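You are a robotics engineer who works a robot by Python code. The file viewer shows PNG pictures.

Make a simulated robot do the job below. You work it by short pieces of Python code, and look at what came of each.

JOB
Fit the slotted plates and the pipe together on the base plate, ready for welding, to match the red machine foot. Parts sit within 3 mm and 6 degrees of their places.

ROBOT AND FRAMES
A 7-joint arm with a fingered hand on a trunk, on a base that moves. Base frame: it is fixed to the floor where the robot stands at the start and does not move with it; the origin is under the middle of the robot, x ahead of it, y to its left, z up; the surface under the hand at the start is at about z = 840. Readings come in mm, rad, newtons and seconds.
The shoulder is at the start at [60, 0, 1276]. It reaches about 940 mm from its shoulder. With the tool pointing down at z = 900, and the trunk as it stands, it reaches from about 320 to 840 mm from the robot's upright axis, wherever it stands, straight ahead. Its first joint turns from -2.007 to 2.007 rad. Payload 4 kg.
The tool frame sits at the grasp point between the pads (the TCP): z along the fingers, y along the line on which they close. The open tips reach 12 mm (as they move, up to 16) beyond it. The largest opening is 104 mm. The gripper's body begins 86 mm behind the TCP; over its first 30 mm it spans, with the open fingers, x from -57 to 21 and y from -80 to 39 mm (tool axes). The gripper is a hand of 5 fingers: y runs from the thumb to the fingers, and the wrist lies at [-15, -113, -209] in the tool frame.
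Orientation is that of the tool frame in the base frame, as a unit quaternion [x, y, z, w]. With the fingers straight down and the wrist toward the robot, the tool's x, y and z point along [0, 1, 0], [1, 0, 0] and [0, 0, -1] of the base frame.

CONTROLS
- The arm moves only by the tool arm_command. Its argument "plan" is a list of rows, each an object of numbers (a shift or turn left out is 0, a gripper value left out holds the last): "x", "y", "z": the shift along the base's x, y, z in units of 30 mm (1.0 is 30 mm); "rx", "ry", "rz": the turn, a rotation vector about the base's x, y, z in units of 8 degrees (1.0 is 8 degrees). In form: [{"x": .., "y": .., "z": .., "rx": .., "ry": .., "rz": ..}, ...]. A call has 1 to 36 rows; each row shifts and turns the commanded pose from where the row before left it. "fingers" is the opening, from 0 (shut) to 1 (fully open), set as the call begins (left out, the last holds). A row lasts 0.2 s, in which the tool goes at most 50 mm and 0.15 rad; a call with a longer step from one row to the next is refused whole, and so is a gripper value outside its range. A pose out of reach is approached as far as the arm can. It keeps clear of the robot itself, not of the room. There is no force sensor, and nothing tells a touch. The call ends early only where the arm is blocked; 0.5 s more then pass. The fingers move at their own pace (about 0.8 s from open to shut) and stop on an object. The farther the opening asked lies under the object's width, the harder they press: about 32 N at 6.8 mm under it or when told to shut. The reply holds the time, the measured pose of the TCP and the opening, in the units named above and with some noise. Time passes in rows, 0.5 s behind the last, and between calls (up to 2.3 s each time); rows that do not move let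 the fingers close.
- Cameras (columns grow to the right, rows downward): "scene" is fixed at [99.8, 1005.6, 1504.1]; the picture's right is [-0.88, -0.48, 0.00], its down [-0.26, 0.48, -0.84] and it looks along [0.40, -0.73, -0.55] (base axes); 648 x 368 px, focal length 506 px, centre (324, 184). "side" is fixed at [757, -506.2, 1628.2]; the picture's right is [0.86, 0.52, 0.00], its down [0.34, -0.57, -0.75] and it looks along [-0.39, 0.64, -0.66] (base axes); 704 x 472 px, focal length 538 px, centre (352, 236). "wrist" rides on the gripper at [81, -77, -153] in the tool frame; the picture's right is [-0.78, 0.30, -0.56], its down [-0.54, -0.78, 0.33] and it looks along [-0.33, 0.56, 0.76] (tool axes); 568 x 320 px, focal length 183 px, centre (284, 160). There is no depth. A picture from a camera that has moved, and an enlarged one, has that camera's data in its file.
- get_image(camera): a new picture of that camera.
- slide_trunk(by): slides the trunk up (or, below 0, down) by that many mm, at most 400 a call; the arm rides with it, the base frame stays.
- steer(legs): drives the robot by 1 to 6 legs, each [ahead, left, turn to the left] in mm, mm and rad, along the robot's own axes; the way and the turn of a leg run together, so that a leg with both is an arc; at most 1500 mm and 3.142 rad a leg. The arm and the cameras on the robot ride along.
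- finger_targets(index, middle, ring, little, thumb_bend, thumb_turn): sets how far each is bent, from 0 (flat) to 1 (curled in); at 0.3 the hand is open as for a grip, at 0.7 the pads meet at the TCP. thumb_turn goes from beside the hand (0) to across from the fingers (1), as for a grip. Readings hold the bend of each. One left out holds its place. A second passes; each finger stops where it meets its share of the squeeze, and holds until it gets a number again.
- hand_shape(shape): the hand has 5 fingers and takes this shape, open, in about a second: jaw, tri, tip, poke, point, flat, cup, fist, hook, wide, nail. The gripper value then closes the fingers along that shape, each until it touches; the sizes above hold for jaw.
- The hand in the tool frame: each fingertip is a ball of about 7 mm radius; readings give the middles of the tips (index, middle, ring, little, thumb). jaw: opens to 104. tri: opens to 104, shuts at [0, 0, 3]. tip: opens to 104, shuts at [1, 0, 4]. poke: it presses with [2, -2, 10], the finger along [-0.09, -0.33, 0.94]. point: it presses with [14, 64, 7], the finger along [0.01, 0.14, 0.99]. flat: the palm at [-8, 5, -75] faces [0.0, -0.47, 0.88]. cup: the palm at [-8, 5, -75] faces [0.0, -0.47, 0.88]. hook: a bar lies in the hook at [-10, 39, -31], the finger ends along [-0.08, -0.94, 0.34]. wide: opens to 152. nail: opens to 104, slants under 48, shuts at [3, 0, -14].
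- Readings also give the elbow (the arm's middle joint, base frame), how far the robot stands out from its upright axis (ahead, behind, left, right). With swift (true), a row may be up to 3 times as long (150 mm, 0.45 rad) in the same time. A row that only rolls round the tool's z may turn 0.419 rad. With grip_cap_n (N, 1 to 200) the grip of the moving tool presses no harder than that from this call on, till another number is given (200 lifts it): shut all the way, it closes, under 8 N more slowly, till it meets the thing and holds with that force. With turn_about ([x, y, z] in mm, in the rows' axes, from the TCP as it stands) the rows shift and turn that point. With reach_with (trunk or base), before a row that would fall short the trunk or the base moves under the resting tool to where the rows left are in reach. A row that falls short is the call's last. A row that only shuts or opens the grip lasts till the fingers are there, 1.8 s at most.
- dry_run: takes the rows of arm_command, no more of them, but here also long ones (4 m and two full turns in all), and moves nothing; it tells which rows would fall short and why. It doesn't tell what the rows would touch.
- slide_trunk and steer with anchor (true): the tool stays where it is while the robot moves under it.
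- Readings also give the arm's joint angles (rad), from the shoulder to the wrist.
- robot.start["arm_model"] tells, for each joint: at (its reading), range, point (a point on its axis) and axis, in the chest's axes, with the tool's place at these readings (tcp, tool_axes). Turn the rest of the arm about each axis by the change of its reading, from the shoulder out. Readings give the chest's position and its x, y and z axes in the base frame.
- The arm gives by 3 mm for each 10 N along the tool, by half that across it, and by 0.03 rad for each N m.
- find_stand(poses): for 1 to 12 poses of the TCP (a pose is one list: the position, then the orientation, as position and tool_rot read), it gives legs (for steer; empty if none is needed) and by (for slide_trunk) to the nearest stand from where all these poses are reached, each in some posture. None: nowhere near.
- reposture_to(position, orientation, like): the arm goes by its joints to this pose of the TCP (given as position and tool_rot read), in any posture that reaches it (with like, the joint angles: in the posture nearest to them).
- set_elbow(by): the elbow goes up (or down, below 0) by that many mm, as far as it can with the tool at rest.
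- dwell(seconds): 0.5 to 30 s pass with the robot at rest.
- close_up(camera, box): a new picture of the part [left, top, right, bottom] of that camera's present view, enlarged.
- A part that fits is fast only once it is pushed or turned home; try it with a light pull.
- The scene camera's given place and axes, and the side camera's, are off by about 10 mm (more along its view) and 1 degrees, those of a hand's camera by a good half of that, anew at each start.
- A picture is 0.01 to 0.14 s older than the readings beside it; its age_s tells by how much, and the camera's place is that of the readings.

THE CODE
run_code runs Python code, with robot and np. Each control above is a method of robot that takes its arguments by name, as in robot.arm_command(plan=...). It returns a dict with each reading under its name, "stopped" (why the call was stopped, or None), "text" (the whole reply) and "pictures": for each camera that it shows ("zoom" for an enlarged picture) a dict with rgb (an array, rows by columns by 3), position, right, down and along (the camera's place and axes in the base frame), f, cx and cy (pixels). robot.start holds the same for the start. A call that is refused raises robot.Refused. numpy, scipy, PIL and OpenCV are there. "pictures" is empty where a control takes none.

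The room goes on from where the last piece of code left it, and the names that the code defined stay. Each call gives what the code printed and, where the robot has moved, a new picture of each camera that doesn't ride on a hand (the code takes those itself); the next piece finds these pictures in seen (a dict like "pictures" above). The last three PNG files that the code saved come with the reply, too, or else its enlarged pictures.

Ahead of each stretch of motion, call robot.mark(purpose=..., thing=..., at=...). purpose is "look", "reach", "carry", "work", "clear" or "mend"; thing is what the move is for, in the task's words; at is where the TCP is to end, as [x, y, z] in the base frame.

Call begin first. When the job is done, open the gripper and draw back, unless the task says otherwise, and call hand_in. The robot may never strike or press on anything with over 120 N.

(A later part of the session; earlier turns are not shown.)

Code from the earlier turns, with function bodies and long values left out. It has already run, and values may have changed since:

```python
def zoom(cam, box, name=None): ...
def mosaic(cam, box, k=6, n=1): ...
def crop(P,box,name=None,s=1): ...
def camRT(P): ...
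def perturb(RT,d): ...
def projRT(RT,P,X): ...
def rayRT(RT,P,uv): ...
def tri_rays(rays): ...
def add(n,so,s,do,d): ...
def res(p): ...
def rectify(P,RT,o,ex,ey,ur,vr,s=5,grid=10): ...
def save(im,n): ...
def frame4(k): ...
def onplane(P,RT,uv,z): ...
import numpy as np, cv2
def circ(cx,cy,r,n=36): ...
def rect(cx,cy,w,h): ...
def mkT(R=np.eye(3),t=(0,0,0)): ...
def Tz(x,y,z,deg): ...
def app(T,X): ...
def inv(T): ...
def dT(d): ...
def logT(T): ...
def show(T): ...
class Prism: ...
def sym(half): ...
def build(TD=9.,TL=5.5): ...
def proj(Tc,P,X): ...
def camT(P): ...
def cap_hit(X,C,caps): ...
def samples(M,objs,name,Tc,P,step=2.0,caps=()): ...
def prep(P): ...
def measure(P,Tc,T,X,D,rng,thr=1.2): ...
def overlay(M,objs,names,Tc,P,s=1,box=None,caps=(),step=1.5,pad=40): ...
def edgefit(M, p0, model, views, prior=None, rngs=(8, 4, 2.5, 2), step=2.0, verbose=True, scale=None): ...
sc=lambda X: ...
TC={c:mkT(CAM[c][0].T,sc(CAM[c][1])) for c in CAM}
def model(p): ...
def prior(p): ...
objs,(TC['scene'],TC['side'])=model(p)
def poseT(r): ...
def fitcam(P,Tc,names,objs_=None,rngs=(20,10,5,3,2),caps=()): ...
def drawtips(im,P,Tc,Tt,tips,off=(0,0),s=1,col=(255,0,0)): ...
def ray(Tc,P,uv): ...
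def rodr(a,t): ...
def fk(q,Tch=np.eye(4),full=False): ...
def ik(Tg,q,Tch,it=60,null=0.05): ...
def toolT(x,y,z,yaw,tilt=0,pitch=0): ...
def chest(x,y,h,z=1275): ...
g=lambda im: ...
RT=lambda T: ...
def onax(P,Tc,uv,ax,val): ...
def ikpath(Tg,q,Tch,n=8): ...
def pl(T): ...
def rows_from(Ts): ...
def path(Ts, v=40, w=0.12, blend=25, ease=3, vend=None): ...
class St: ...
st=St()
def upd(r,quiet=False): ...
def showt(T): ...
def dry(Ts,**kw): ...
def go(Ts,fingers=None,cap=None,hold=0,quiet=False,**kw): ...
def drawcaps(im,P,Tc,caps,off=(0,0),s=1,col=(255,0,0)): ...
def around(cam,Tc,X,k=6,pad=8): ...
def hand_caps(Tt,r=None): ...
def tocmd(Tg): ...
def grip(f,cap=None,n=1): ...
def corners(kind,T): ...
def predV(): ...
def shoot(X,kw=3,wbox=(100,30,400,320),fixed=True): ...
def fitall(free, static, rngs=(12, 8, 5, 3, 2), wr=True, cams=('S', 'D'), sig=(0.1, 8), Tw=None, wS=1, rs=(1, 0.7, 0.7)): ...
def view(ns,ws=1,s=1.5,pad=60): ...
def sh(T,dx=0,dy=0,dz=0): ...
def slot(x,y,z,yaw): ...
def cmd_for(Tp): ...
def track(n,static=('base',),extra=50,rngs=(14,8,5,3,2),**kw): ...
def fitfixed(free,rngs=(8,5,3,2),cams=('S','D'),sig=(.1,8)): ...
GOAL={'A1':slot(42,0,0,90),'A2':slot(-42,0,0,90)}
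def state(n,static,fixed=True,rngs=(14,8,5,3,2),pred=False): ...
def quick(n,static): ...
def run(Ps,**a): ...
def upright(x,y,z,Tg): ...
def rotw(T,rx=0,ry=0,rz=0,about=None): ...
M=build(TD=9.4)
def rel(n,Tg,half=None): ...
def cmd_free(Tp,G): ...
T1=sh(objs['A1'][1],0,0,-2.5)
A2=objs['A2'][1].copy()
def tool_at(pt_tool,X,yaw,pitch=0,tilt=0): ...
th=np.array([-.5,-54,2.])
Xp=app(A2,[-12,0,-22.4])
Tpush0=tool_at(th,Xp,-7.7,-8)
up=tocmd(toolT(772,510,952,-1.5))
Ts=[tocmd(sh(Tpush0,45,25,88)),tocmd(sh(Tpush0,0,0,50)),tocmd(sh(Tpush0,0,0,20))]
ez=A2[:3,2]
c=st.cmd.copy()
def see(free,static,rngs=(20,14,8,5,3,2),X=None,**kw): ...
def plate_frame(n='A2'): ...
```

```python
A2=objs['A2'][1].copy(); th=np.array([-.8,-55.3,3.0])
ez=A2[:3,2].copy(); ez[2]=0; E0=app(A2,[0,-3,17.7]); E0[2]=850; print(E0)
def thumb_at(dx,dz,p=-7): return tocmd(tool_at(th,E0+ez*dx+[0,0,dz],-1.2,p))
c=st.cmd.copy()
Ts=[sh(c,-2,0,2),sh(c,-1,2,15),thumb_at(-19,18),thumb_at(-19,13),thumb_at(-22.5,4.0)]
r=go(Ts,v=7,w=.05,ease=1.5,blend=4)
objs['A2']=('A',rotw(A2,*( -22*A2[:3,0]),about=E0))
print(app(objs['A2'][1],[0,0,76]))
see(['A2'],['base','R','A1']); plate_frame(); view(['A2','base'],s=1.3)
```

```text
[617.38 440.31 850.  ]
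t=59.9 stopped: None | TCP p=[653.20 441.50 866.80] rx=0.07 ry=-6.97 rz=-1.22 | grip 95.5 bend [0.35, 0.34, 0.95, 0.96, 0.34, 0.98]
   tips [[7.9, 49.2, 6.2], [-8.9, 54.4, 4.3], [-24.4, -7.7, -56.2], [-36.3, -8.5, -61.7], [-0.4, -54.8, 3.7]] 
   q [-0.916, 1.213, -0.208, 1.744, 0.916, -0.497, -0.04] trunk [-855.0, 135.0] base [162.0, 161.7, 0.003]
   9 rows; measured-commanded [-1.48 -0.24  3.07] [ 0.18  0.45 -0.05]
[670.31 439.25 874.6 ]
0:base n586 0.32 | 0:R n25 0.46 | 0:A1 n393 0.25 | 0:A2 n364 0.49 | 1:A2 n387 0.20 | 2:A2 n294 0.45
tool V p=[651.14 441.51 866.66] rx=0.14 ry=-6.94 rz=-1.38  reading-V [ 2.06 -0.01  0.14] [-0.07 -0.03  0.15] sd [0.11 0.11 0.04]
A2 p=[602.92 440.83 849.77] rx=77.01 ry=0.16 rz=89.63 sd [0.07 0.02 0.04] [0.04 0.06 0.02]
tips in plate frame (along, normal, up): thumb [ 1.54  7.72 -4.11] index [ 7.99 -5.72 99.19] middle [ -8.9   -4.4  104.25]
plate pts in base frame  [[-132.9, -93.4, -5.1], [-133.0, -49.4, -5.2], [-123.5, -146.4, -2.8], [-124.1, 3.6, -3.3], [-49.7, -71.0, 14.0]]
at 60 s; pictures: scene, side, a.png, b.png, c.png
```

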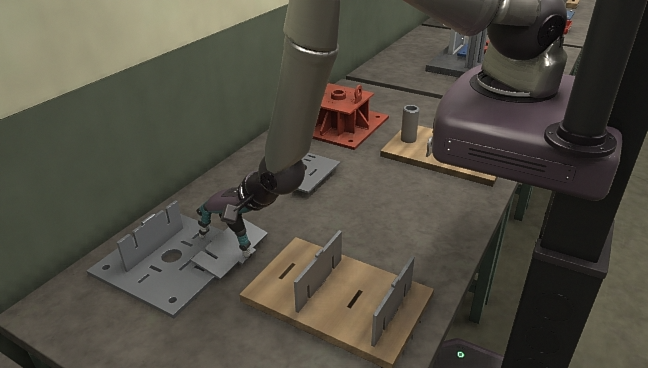

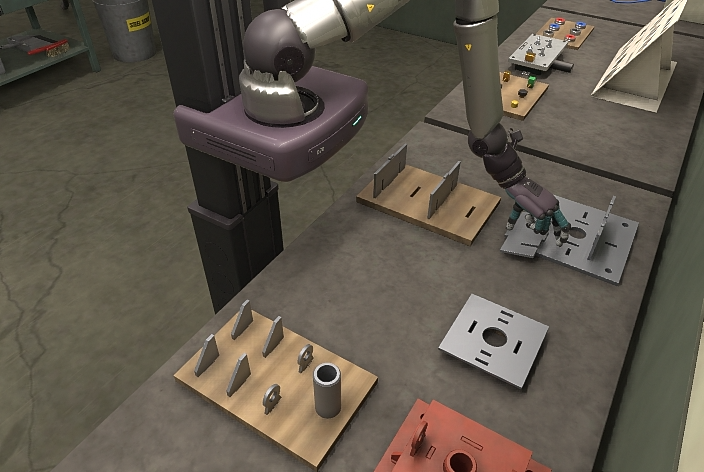

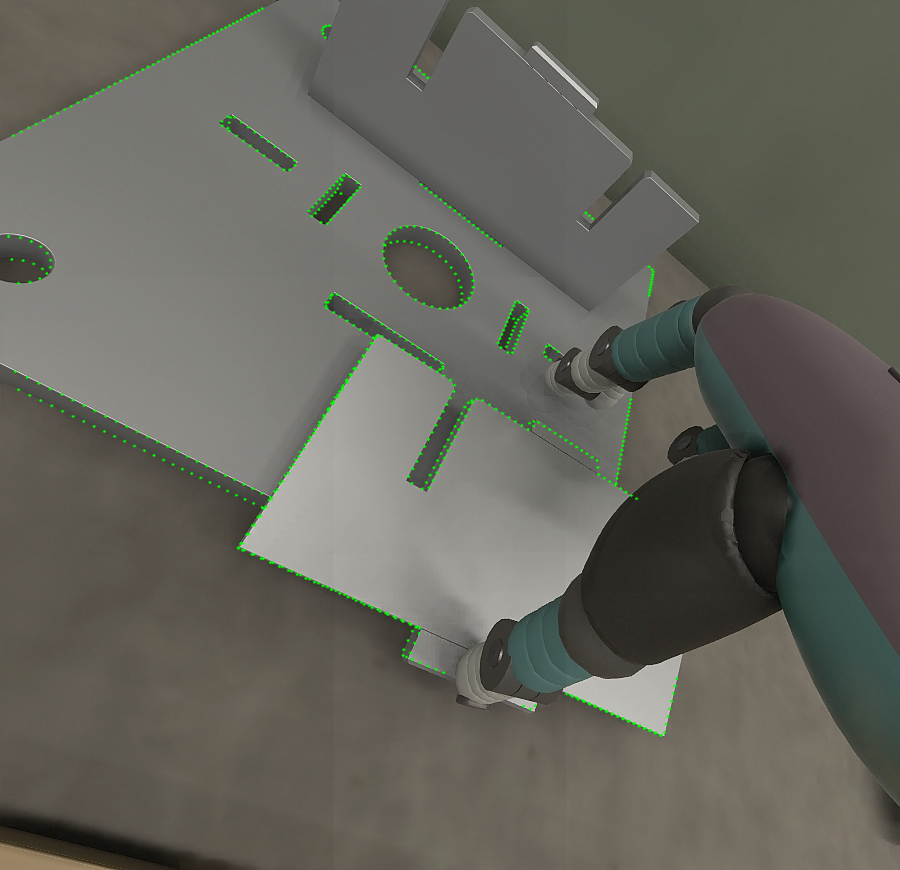

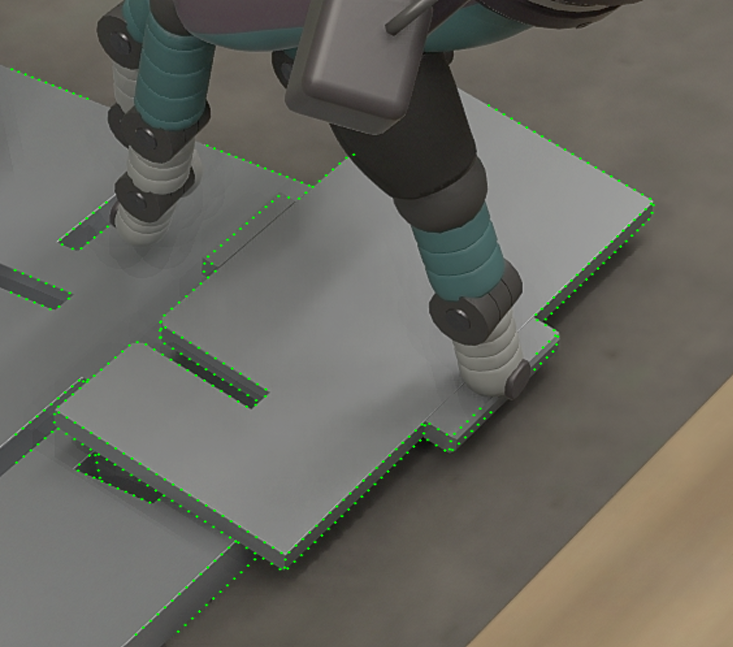

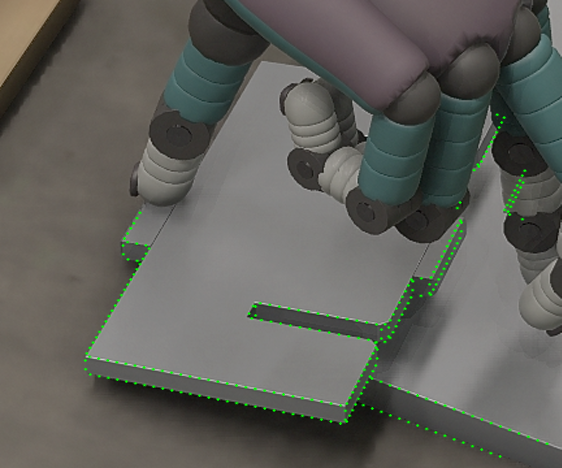

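```python
Xt=app(st.V,st.r['fingertips'][4])
Tg=tool_at(np.array(st.r['fingertips'][4]),Xt+[-2,0,-6],-0.6,-11)
r=go([tocmd(Tg)],v=3,w=.04,ease=1)
objs['A2']=('A',rotw(objs['A2'][1],*( -12*A2[:3,0]),about=E0))
see(['A2'],['base','A1']); plate_frame()
tipz=app(objs['A2'][1],[0,-3,76])[2]-850; print('tip height',tipz)
if tipz>21:
    r=upd(robot.finger_targets(index=0.69,middle=0.69))
    see(['A2'],['base','A1']); plate_frame()
view(['A2','base'],s=1.5)
```

```text
t=61.0 stopped: None | TCP p=[650.50 442.90 865.90] rx=0.06 ry=-10.87 rz=-0.66 | grip 96.1 bend [0.35, 0.34, 0.95, 0.96, 0.33, 0.98]
   tips [[7.9, 49.2, 6.2], [-8.9, 54.4, 4.3], [-24.4, -7.7, -56.2], [-36.3, -8.5, -61.7], [0.0, -55.0, 3.3]] 
   q [-0.941, 1.237, -0.201, 1.759, 0.897, -0.595, 0.003] trunk [-855.0, 135.0] base [162.0, 161.7, 0.003]
   3 rows; measured-commanded [-1.33  0.4   4.38] [ 0.32  0.61 -0.23]
0:base n610 0.22 | 0:A1 n407 0.20 | 0:A2 n311 0.48 | 1:A2 n400 0.22 | 2:A2 n272 0.44
tool V p=[648.18 442.15 864.79] rx=0.00 ry=-10.93 rz=-0.68  reading-V [2.32 0.75 1.11] [0.06 0.06 0.03] sd [0.12 0.1  0.06]
A2 p=[600.44 440.66 846.00] rx=66.70 ry=0.31 rz=89.93 sd [0.07 0.02 0.04] [0.04 0.06 0.02]
tips in plate frame (along, normal, up): thumb [ 2.09  6.94 -3.14] index [  8.81 -18.2   98.1 ] middle [ -8.06 -17.47 103.39]
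plate pts in base frame  [[-134.2, -93.7, -10.3], [-134.6, -49.7, -10.5], [-125.0, -146.6, -6.2], [-126.5, 3.4, -7.1], [-56.0, -70.8, 23.4]]
tip height 23.306321360294646
t=62.5 stopped: None | TCP p=[651.80 442.30 865.90] rx=-0.10 ry=-10.71 rz=-0.64 | grip 70.9 bend [0.49, 0.54, 0.95, 0.96, 0.34, 0.98]
   tips [[8.2, 27.6, 8.7], [-11.9, 25.7, 7.1], [-24.4, -7.7, -56.2], [-36.3, -8.5, -61.7], [-0.3, -56.6, 2.4]] 
   q [-0.941, 1.237, -0.201, 1.758, 0.899, -0.593, 0.002] trunk [-855.0, 135.0] base [162.0, 161.7, 0.003]
0:base n608 0.23 | 0:A1 n409 0.20 | 0:A2 n301 0.47 | 1:A2 n405 0.19 | 2:A2 n269 0.47
tool V p=[649.15 442.22 864.68] rx=-0.00 ry=-10.83 rz=-0.72  reading-V [2.65 0.08 1.22] [-0.1   0.12  0.06] sd [0.12 0.1  0.06]
A2 p=[599.35 440.72 845.77] rx=67.43 ry=0.11 rz=89.49 sd [0.07 0.03 0.04] [0.04 0.06 0.02]
tips in plate frame (along, normal, up): thumb [ 1.83  7.52 -2.68] index [ 10.01 -15.78  78.51] middle [-10.08 -13.83  76.89]
plate pts in base frame  [[-135.5, -93.6, -10.5], [-135.6, -49.6, -10.5], [-126.7, -146.5, -6.7], [-127.0, 3.5, -7.0], [-56.7, -71.3, 22.3]]
at 62 s; pictures: scene, side, a.png, b.png, c.png
```

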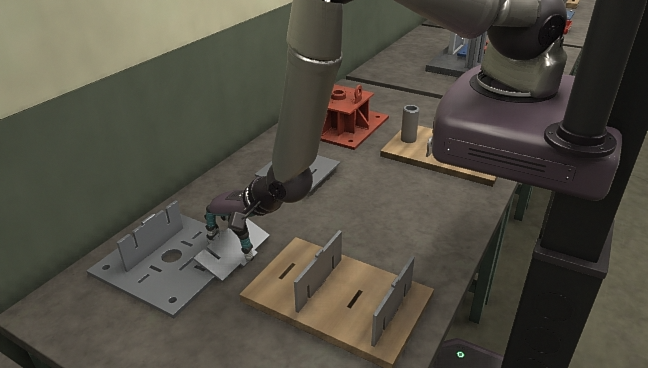

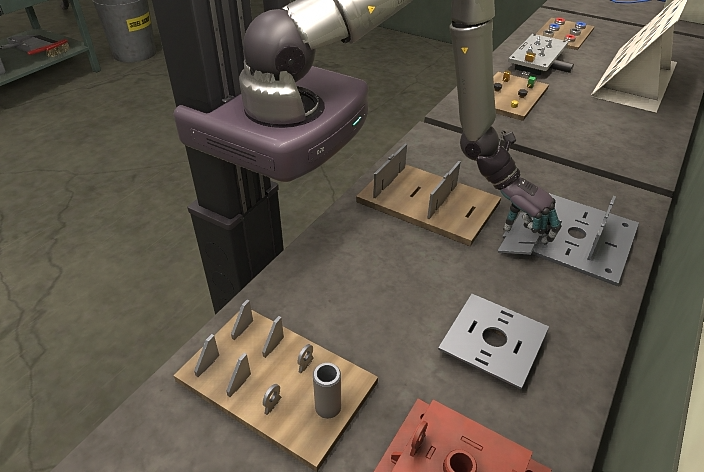

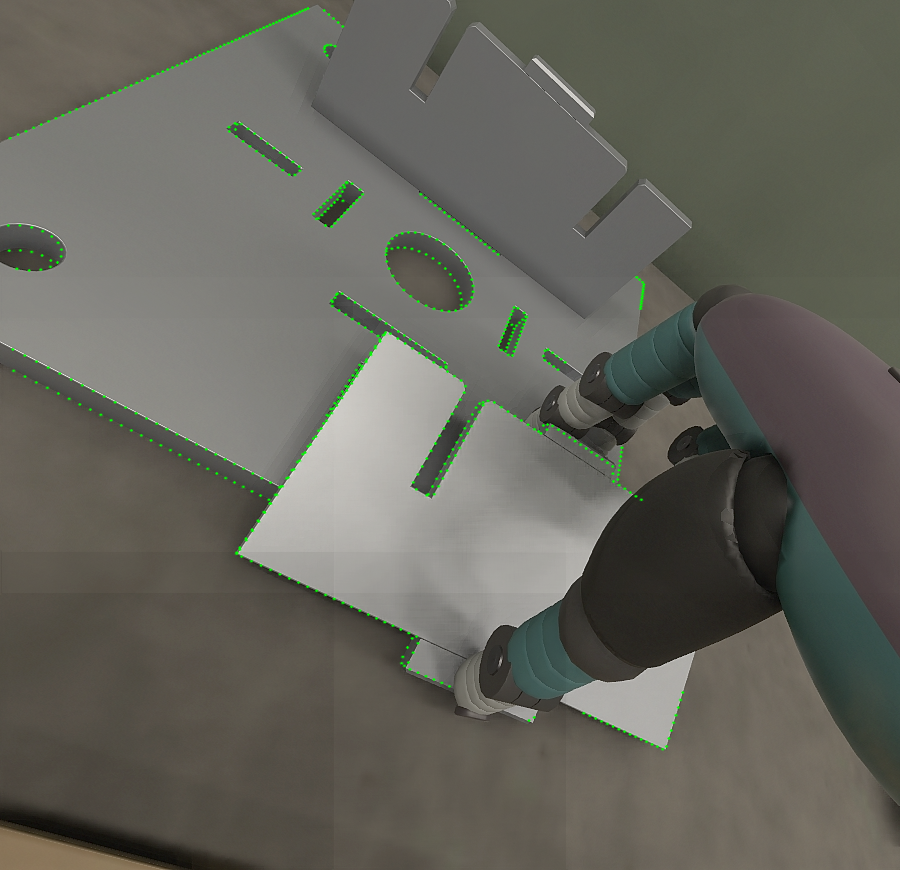

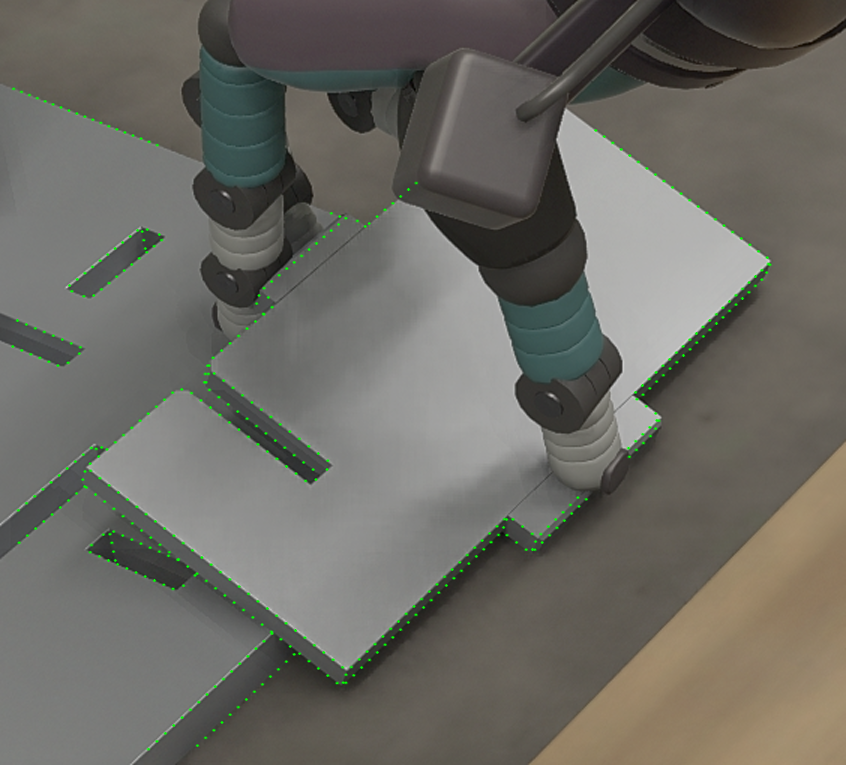

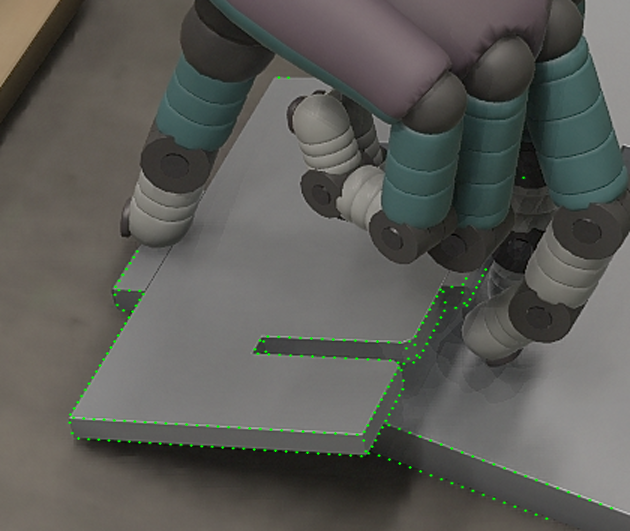

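```python
X=app(objs['A2'][1],[[-30,-25,60],[30,30,100],[30,-25,100],[-30,30,60]])
for cam,Tc,f in (('scene',TC['scene'],'a.png'),('side',TC['side'],'b.png'),('wrist',st.Tw,'c.png')):
    P=around(cam,Tc,X,pad=3); im=cv2.resize(np.clip(255*(P['rgb']/255.)**.65,0,255).astype(np.uint8),None,fx=3 if cam!='wrist' else 1.6,fy=3 if cam!='wrist' else 1.6,interpolation=cv2.INTER_CUBIC); s=im.shape[0]/P['rgb'].shape[0]
    im2=overlay(M,objs,['A2'],Tc,P,s=s,box=[0,0,P['rgb'].shape[1],P['rgb'].shape[0]],step=1); drawtips(im2,P,Tc,st.V,st.r['fingertips'][:2],s=s)
    h=min(im.shape[0],im2.shape[0]); save(np.hstack([im[:h],im2[:h]]),f); globals()['P_'+cam]=P; print(cam,s,P['rgb'].shape)
```

```text
scene 3.0 (174, 282, 3)
side 3.0 (264, 228, 3)
wrist 1.6004273504273505 (468, 390, 3)
at 62 s; pictures: a.png, b.png, c.png
```

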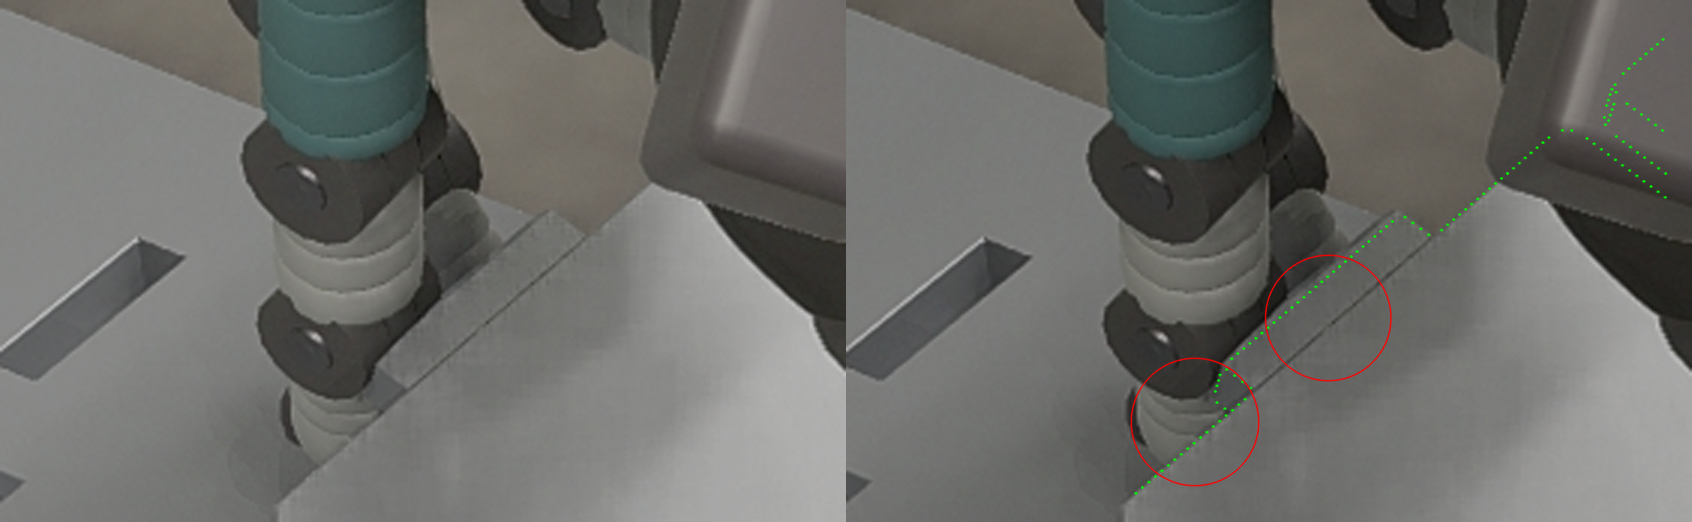

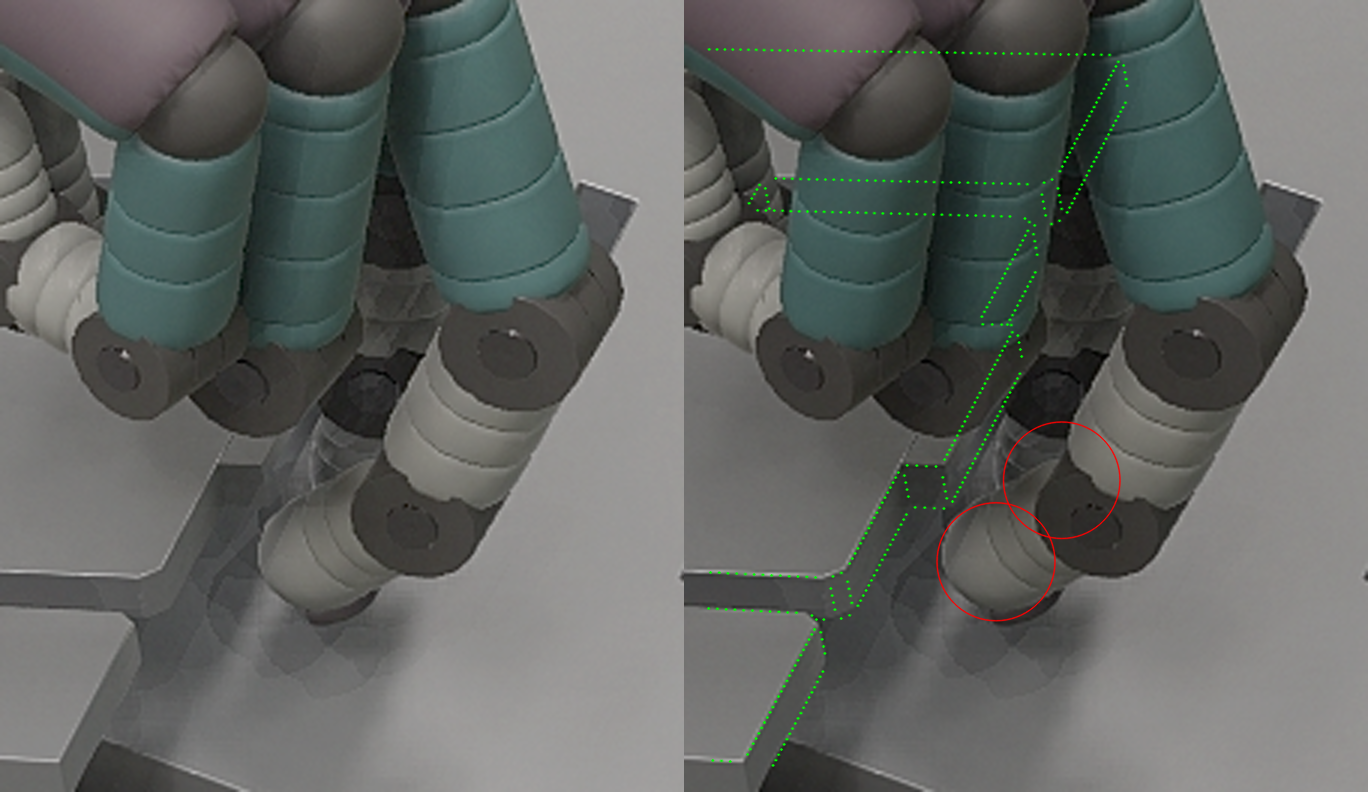

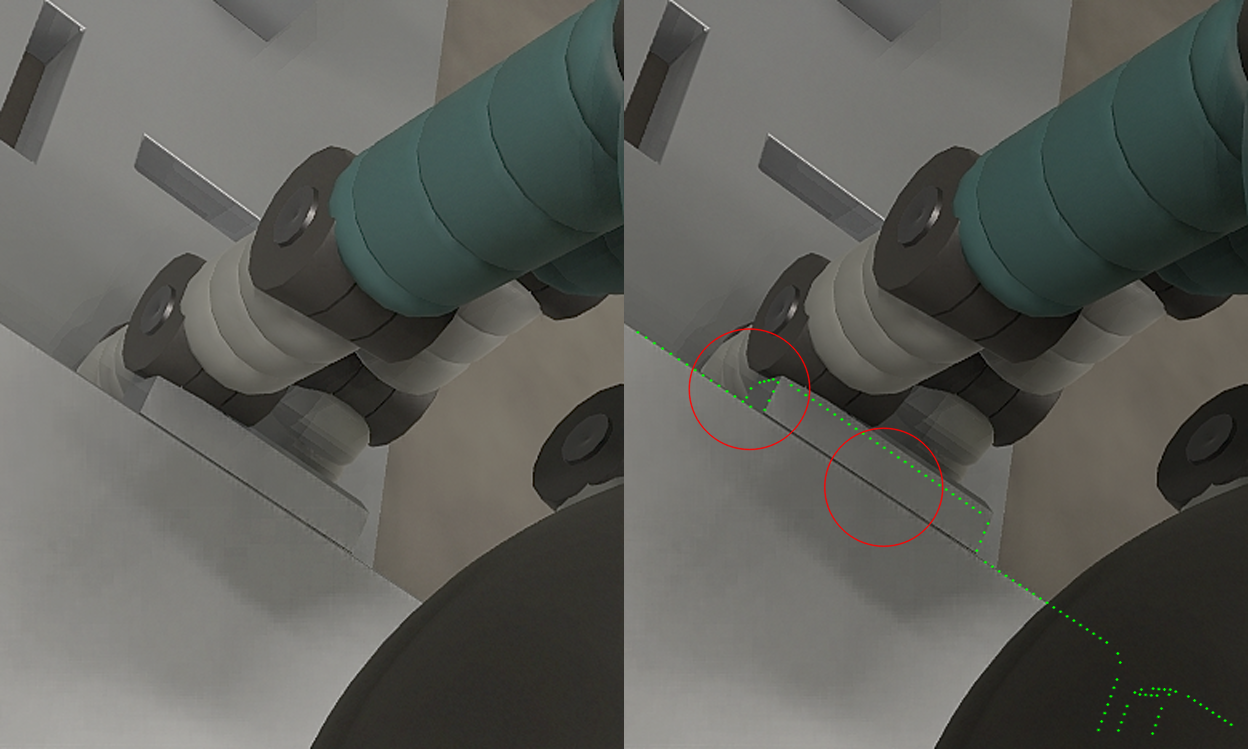

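```python
r=upd(robot.finger_targets(index=0.42,middle=0.70))
see(['A2'],['base','A1'],rngs=(10,6,3,2)); plate_frame()
def contact_view(n='A2',lo=(-25,60),hi=(30,100)):
    X=app(objs[n][1],[[a,b,c] for a in(-30,30) for b in (lo[0],hi[0]) for c in (lo[1],hi[1])]); ims=[]
    for cam,Tc in (('scene',TC['scene']),('side',TC['side'])):
        P=around(cam,Tc,X,pad=4); ims.append(cv2.resize(np.clip(255*(P['rgb']/255.)**.65,0,255).astype(np.uint8),None,fx=2.2,fy=2.2,interpolation=cv2.INTER_CUBIC))
    h=max(i.shape[0] for i in ims); return np.hstack([np.pad(i,((0,h-i.shape[0]),(0,4),(0,0))) for i in ims])
save(contact_view(),'a.png')
```

```text
t=63.4 stopped: None | TCP p=[650.50 442.70 864.00] rx=-0.03 ry=-10.95 rz=-0.48 | grip 83.3 bend [0.42, 0.58, 0.95, 0.96, 0.35, 0.98]
   tips [[6.9, 37.9, 8.3], [-12.4, 20.2, 6.8], [-24.4, -7.7, -56.2], [-36.3, -8.5, -61.7], [-1.2, -59.8, 0.2]] 
   q [-0.941, 1.241, -0.199, 1.758, 0.895, -0.599, 0.005] trunk [-855.0, 135.0] base [162.0, 161.7, 0.003]
0:base n600 0.23 | 0:A1 n408 0.21 | 0:A2 n276 0.45 | 1:A2 n387 0.20 | 2:A2 n291 0.41
tool V p=[648.66 442.36 863.68] rx=0.00 ry=-10.96 rz=-0.62  reading-V [1.84 0.34 0.32] [-0.04  0.01  0.13] sd [0.12 0.11 0.07]
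A2 p=[598.59 440.75 845.68] rx=68.15 ry=0.07 rz=89.28 sd [0.07 0.02 0.04] [0.04 0.06 0.02]
tips in plate frame (along, normal, up): thumb [ 0.94  9.17 -5.61] index [  9.19 -17.21  88.79] middle [-10.14 -12.43  71.71]
plate pts in base frame  [[-136.4, -93.5, -10.5], [-136.4, -49.5, -10.5], [-127.8, -146.5, -6.9], [-127.5, 3.5, -7.1], [-57.1, -71.6, 21.3]]
at 63 s; pictures: scene, side, a.png
```

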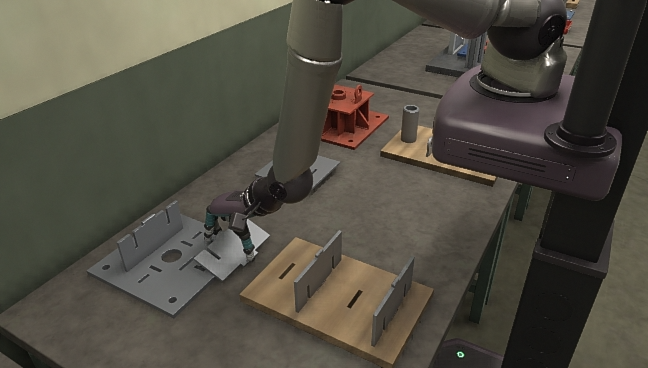

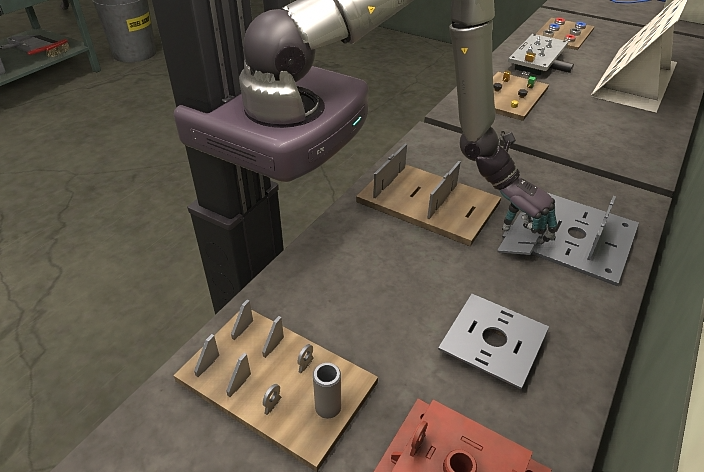

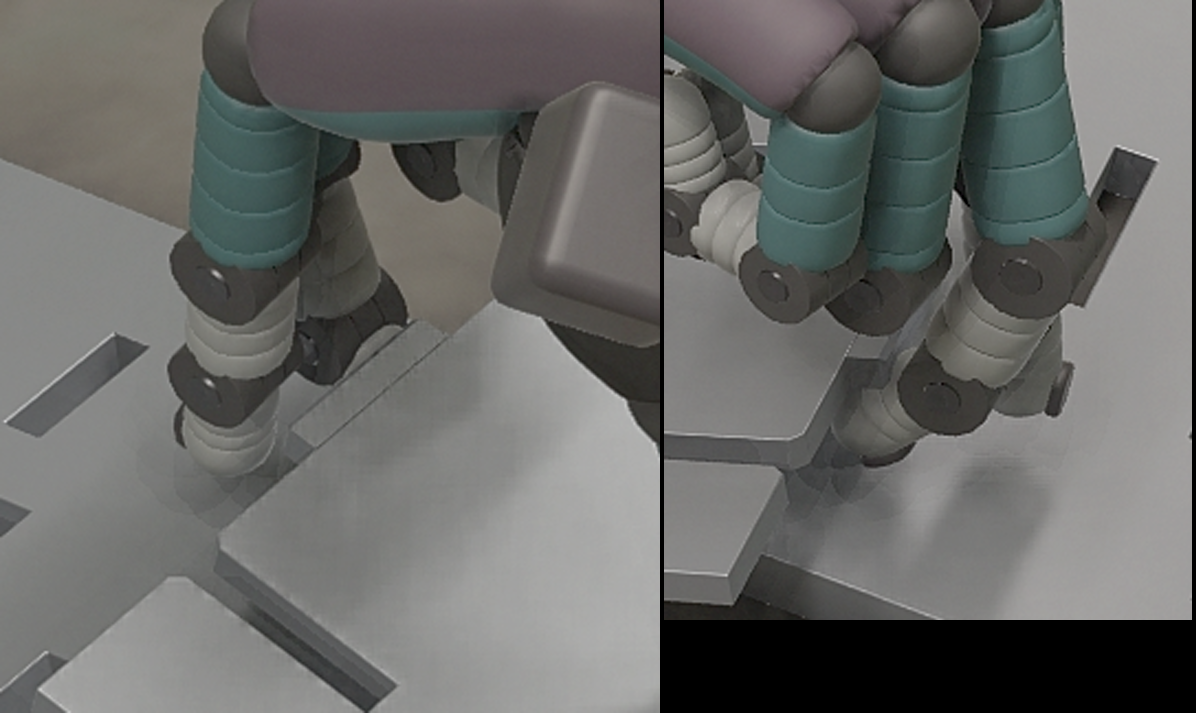

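```python
c=st.cmd.copy(); Xm=app(st.V,st.r['fingertips'][1]); print(Xm)
d=c[:3,3]-st.V[:3,3]
T1=sh(c,-1,0,9); T2=rotw(sh(c,-6,0,21),ry=5,about=Xm+d+[-6,0,21])
r=go([T1,T2],v=5,w=.04,ease=1.5,blend=4,hold=1)
def guess_lean(n='A2',fi=1,slide=0):
    # plate standing on its tab on the table, leaning on a fingertip
    T=objs[n][1]; P=app(T,[0,-3,-8]); P[0]+=slide; X=app(predV(),st.r['fingertips'][fi]); v=X-P; L=np.hypot(v[0],v[2]); th=np.arctan2(v[2],v[0])+np.arcsin(6/L)
    th0=np.arctan2(T[2,2],T[0,2]); objs[n]=('A',rotw(sh(T,slide),*(-np.degrees(th-th0)*T[:3,0]),about=P)); print('guess',np.degrees(th))
guess_lean(slide=-5)
see(['A2'],['base','A1'],rngs=(30,20,14,8,5,3,2),sig=(.2,20)); plate_frame(); view(['A2'],s=1.5)
```

```text
[669.65 429.73 860.84]
t=65.4 stopped: None | TCP p=[645.70 442.60 885.90] rx=-0.05 ry=-6.40 rz=-0.48 | grip 86.6 bend [0.41, 0.61, 0.95, 0.96, 0.35, 0.98]
   tips [[6.6, 45.0, 3.6], [-12.6, 16.0, 6.5], [-24.4, -7.7, -56.2], [-36.3, -8.5, -61.7], [-0.2, -56.8, 2.9]] 
   q [-0.929, 1.152, -0.208, 1.798, 0.916, -0.489, -0.056] trunk [-855.0, 135.0] base [162.0, 161.7, 0.003]
   7 rows; measured-commanded [-0.46  0.1   1.56] [ 0.23  0.08 -0.1 ]
guess 33.63620772208066
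0:base n658 0.18 | 0:A1 n421 0.25 | 0:A2 n202 0.82 | 1:A2 n147 0.76 | 2:A2 n86 0.65
tool V p=[641.89 442.03 884.40] rx=0.02 ry=-6.49 rz=-0.47  reading-V [3.81 0.57 1.5 ] [-0.07  0.09 -0.02] sd [0.17 0.14 0.08]
A2 p=[587.88 438.76 839.88] rx=62.77 ry=1.29 rz=91.90 sd [0.14 0.05 0.07] [0.07 0.1  0.04]
tips in plate frame (along, normal, up): thumb [ 2.81 32.27 14.39] index [  5.16  -4.47 109.54] middle [-12.7    3.08  80.52]
plate pts in base frame  [[-145.5, -96.0, -16.5], [-147.4, -52.1, -17.5], [-134.8, -148.5, -11.0], [-141.4, 1.3, -14.4], [-70.6, -69.9, 22.1]]
at 65 s; pictures: scene, side, a.png, b.png, c.png
```

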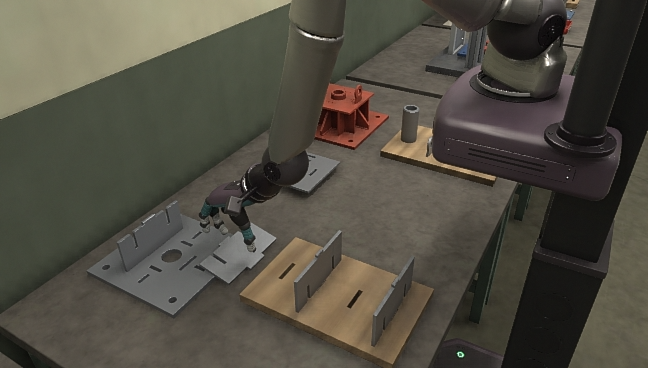

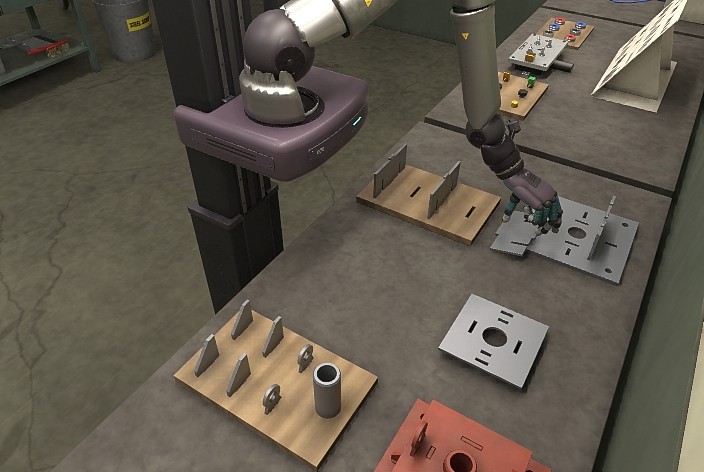

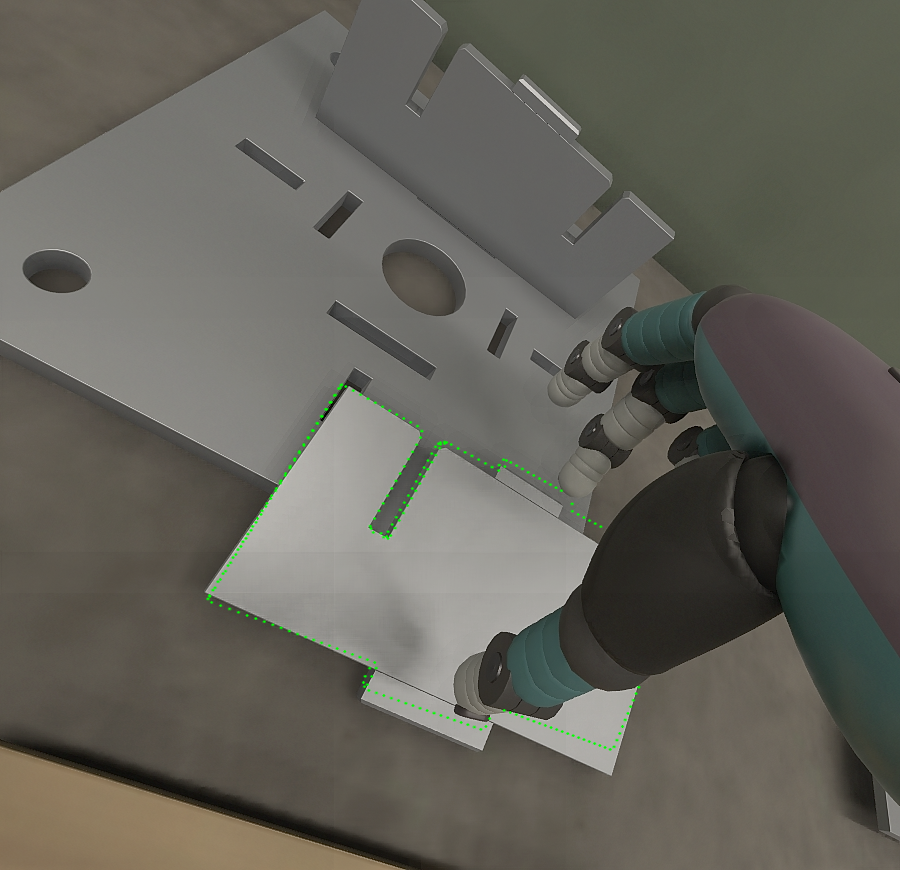

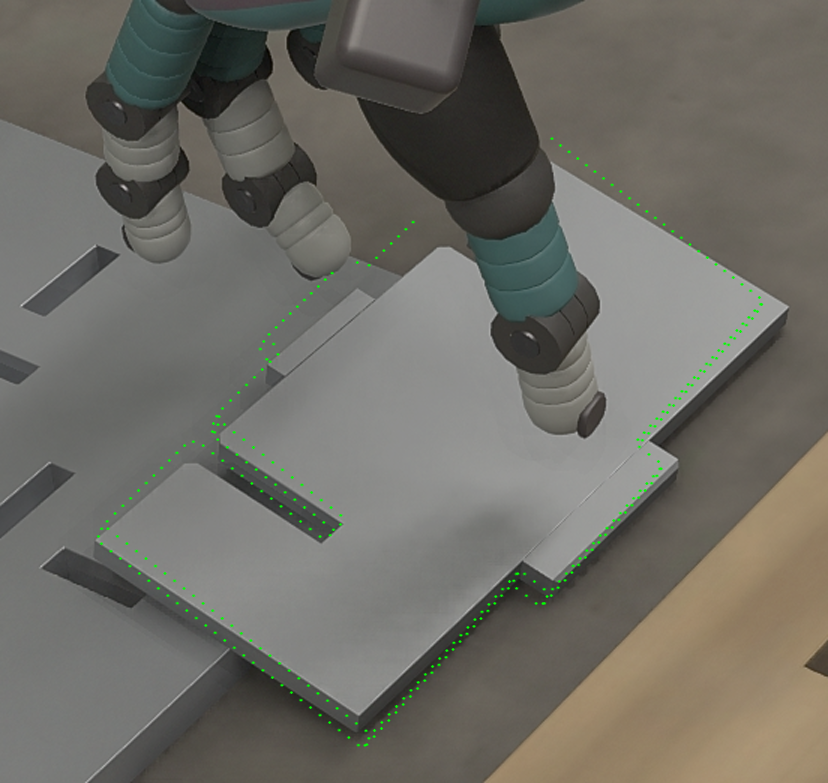

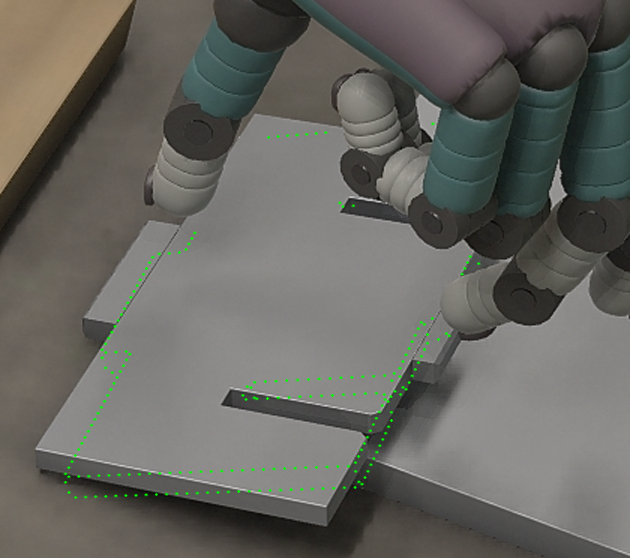

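```python
cs=[(359,716),(789,309),(97,538)]; cd=[(255,114),(37,450)]
Pa=tri_rays([ray(TC['scene'],st.S,np.array(cs[0])/1.5),ray(TC['side'],st.D,np.array(cd[0])/1.5)]); Pb=tri_rays([ray(TC['scene'],st.S,np.array(cs[1])/1.5),ray(TC['side'],st.D,np.array(cd[1])/1.5)]); print(Pa,Pb)
ex=Pa[0]-Pb[0]; ex[2]=0; ex/=np.linalg.norm(ex); h=np.cross(ex,[0,0,1.]); a=np.radians(13); ez=h*np.cos(a)+[0,0,np.sin(a)]; ey=np.cross(ez,ex)
objs['A2']=('A',mkT(np.c_[ex,ey,ez],(Pa[0]+Pb[0])/2-3*ey))
fitall(['A2'],['base','A1','R'],rngs=(14,8,5,3,2)); plate_frame(); view(['A2'],s=1)
print(app(objs['A2'][1],[[0,0,-9.4],[0,0,76]]), app(objs['R'][1],[145,-5,0]))
```

```text
(array([584.35, 515.93, 847.86]), [np.float64(0.0514301188033219), np.float64(0.051430118803225025)]) (array([580.63, 366.23, 846.98]), [np.float64(0.28142919160202007), np.float64(0.2814291916020019)])
0:base n674 0.25 | 0:A1 n421 0.27 | 0:R n123 0.27 | 0:A2 n344 0.42 | 1:A2 n418 0.21 | 2:A2 n312 0.40
tool V p=[641.68 442.18 884.43] rx=-0.01 ry=-6.53 rz=-0.55  reading-V [4.02 0.42 1.47] [-0.05  0.13  0.06] sd [0.13 0.11 0.04]
A2 p=[582.86 440.97 844.88] rx=76.57 ry=-0.15 rz=88.54 sd [0.06 0.03 0.04] [0.03 0.05 0.02]
tips in plate frame (along, normal, up): thumb [ 1.7  28.75  9.62] index [ 10.14  15.84 110.47] middle [-9.53 16.42 81.65]
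plate pts in base frame  [[-153.3, -93.3, -10.2], [-152.6, -49.3, -10.1], [-144.9, -146.5, -8.1], [-142.7, 3.5, -7.7], [-69.9, -72.6, 9.7]]
[[573.72 441.21 842.7 ]
 [656.76 439.04 862.53]] [542.48 440.57 857.9 ]
at 65 s; pictures: a.png, b.png, c.png
```

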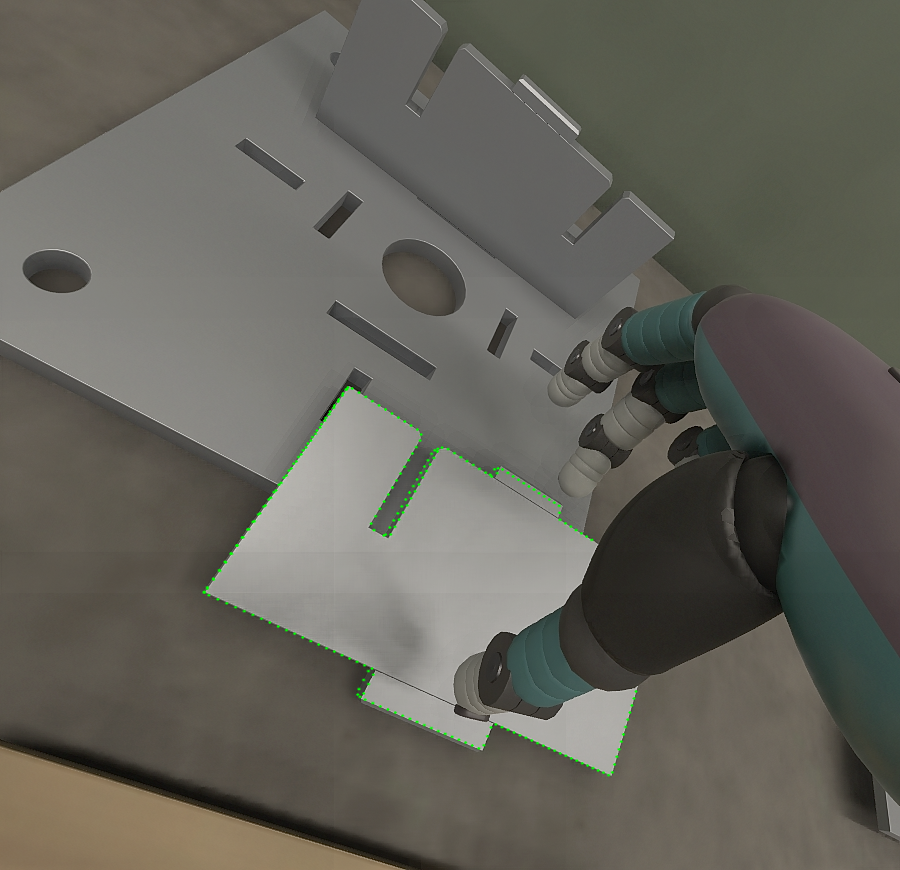

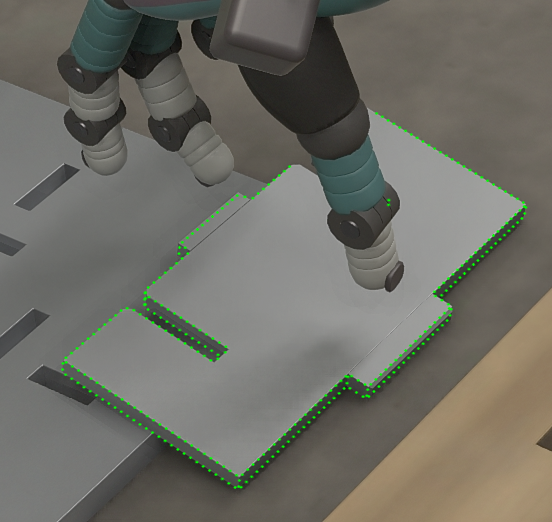

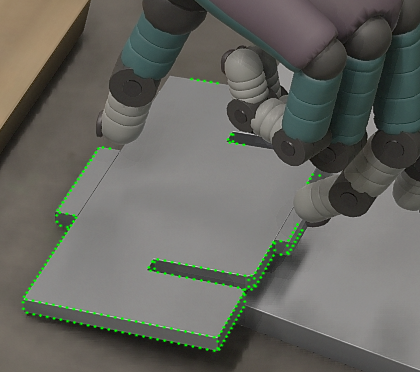

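```python
def in_tool(P,Tc,uv,xt):
    o,d=ray(Tc,P,uv); Ti=inv(st.V); o=app(Ti,o); d=Ti[:3,:3]@d; return o+d*(xt-o[0])/d[0]
for nm,P,c,uv,xt in [('mDIP',st.D,'side',(522,300),-20),('mPIP',st.D,'side',(590,221),-19),('mtip',st.D,'side',(468,305),-12.6),('mDIP',st.S,'scene',(245,202),-5),('mtip',st.S,'scene',(323,245),-12.6),('iDIP',st.S,'scene',(126,193),15),('iPIP',st.S,'scene',(115,107),17),('itip',st.S,'scene',(160,232),6.6),('tIP',st.S,'scene',(524,341),9),('tIP',st.D,'side',(196,131),-8),('ttip',st.D,'side',(182,185),0),('rPIP',st.D,'side',(490,232),-35),('lPIP',st.D,'side',(435,225),-51),('lDIP',st.D,'side',(360,175),-47)]:
    print(nm,c,in_tool(P,TC[c],np.array(uv)/1.5,xt))
print(st.r['fingertips'])
```

```text
mDIP side [-20.    28.9   -6.08]
mPIP side [-19.    40.52 -32.13]
mtip side [-12.6   15.61   5.14]
mDIP scene [-5.   30.58 -4.32]
mtip scene [-12.6   15.71   6.  ]
iDIP scene [ 15.    45.95 -13.39]
iPIP scene [ 17.    45.37 -39.26]
itip scene [ 6.6  44.87  3.42]
tIP scene [  9.   -55.04 -20.71]
tIP side [ -8.   -53.8  -21.28]
ttip side [  0.   -57.95   1.59]
rPIP side [-35.    22.46 -34.21]
lPIP side [-51.    13.7  -44.42]
lDIP side [-47.    -5.08 -49.81]
[[6.6, 45.0, 3.6], [-12.6, 16.0, 6.5], [-24.4, -7.7, -56.2], [-36.3, -8.5, -61.7], [-0.2, -56.8, 2.9]]
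at 65 s; pictures: none, as the robot has not moved
```

```python
r=upd(robot.finger_targets(index=0.28,middle=0.36,thumb_bend=0.29))
th=np.array(st.r['fingertips'][4]); A2=objs['A2'][1].copy()
y0=app(A2,[2,0,-9])[1]
def thumb_w(x,z,p=-11,y=None): return tocmd(tool_at(th,[x,y0 if y is None else y,z],-0.8,p))
r=go([thumb_w(563,868),thumb_w(562.5,849.5),thumb_w(582,849.5)],v=8,w=.05,ease=1.5,blend=5)
def guess_edge(xc):
    T=objs['A2'][1]; a=np.arctan2(10,617.4-xc); ex=np.array([.0108,1,0]); h=np.cross(ex,[0,0,1.]); ez=h*np.cos(a)+[0,0,np.sin(a)]; ey=np.cross(ez,ex)
    objs['A2']=('A',mkT(np.c_[ex,ey,ez],np.array([xc,T[1,3],839.9])+3*ey+8.5*ez))
guess_edge(app(predV(),st.r['fingertips'][4])[0]+7.5)
see(['A2'],['base','A1','R'],rngs=(24,14,8,5,3,2),sig=(.2,20)); plate_frame(); view(['A2'],s=1.3); print(app(st.V,st.r['fingertips']))
```

```text
t=66.8 stopped: None | TCP p=[645.80 442.60 885.90] rx=-0.05 ry=-6.57 rz=-0.48 | grip 96.5 bend [0.37, 0.43, 0.95, 0.96, 0.33, 0.98]
   tips [[5.8, 50.5, 3.7], [-11.1, 41.7, 4.7], [-24.4, -7.7, -56.2], [-36.3, -8.5, -61.7], [-1.3, -60.7, 0.6]] 
   q [-0.929, 1.154, -0.208, 1.798, 0.916, -0.489, -0.056] trunk [-855.0, 135.0] base [162.0, 161.7, 0.003]
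t=69.3 stopped: None | TCP p=[640.70 443.70 864.70] rx=-0.18 ry=-9.98 rz=-0.72 | grip 107.3 bend [0.28, 0.36, 0.95, 0.96, 0.24, 0.98]
   tips [[5.3, 62.1, 2.3], [-11.2, 51.1, 4.0], [-24.4, -7.7, -56.2], [-36.3, -8.5, -61.7], [-1.3, -60.7, 0.6]] 
   q [-0.951, 1.232, -0.192, 1.768, 0.922, -0.588, -0.01] trunk [-855.0, 135.0] base [161.9, 161.7, 0.003]
   9 rows; measured-commanded [-5.26 -0.28  3.12] [ 0.13  0.97 -0.08]
0:base n648 0.30 | 0:A1 n399 0.26 | 0:R n50 0.31 | 0:A2 n167 0.30 | 1:A2 n170 0.16 | 2:A2 n185 0.59
tool V p=[639.49 443.77 863.63] rx=-0.17 ry=-10.12 rz=-0.95  reading-V [ 1.21 -0.07  1.07] [-0.01  0.14  0.23] sd [0.14 0.12 0.05]
A2 p=[590.52 440.71 846.65] rx=76.46 ry=-0.14 rz=88.74 sd [0.13 0.06 0.06] [0.06 0.11 0.05]
tips in plate frame (along, normal, up): thumb [ 2.52  8.08 -9.12] index [  9.83  -0.96 113.33] middle [ -6.74  -1.94 102.34]
plate pts in base frame  [[-145.5, -93.5, -8.4], [-145.0, -49.5, -8.3], [-137.0, -146.6, -6.3], [-135.3, 3.4, -6.0], [-62.3, -72.5, 11.6]]
[[701.11 448.04 872.26]
 [690.3  431.71 868.7 ]
 [621.62 419.83 917.67]
 [619.66 407.98 922.98]
 [579.82 443.46 852.37]]
at 69 s; pictures: scene, side, a.png, b.png, c.png
```

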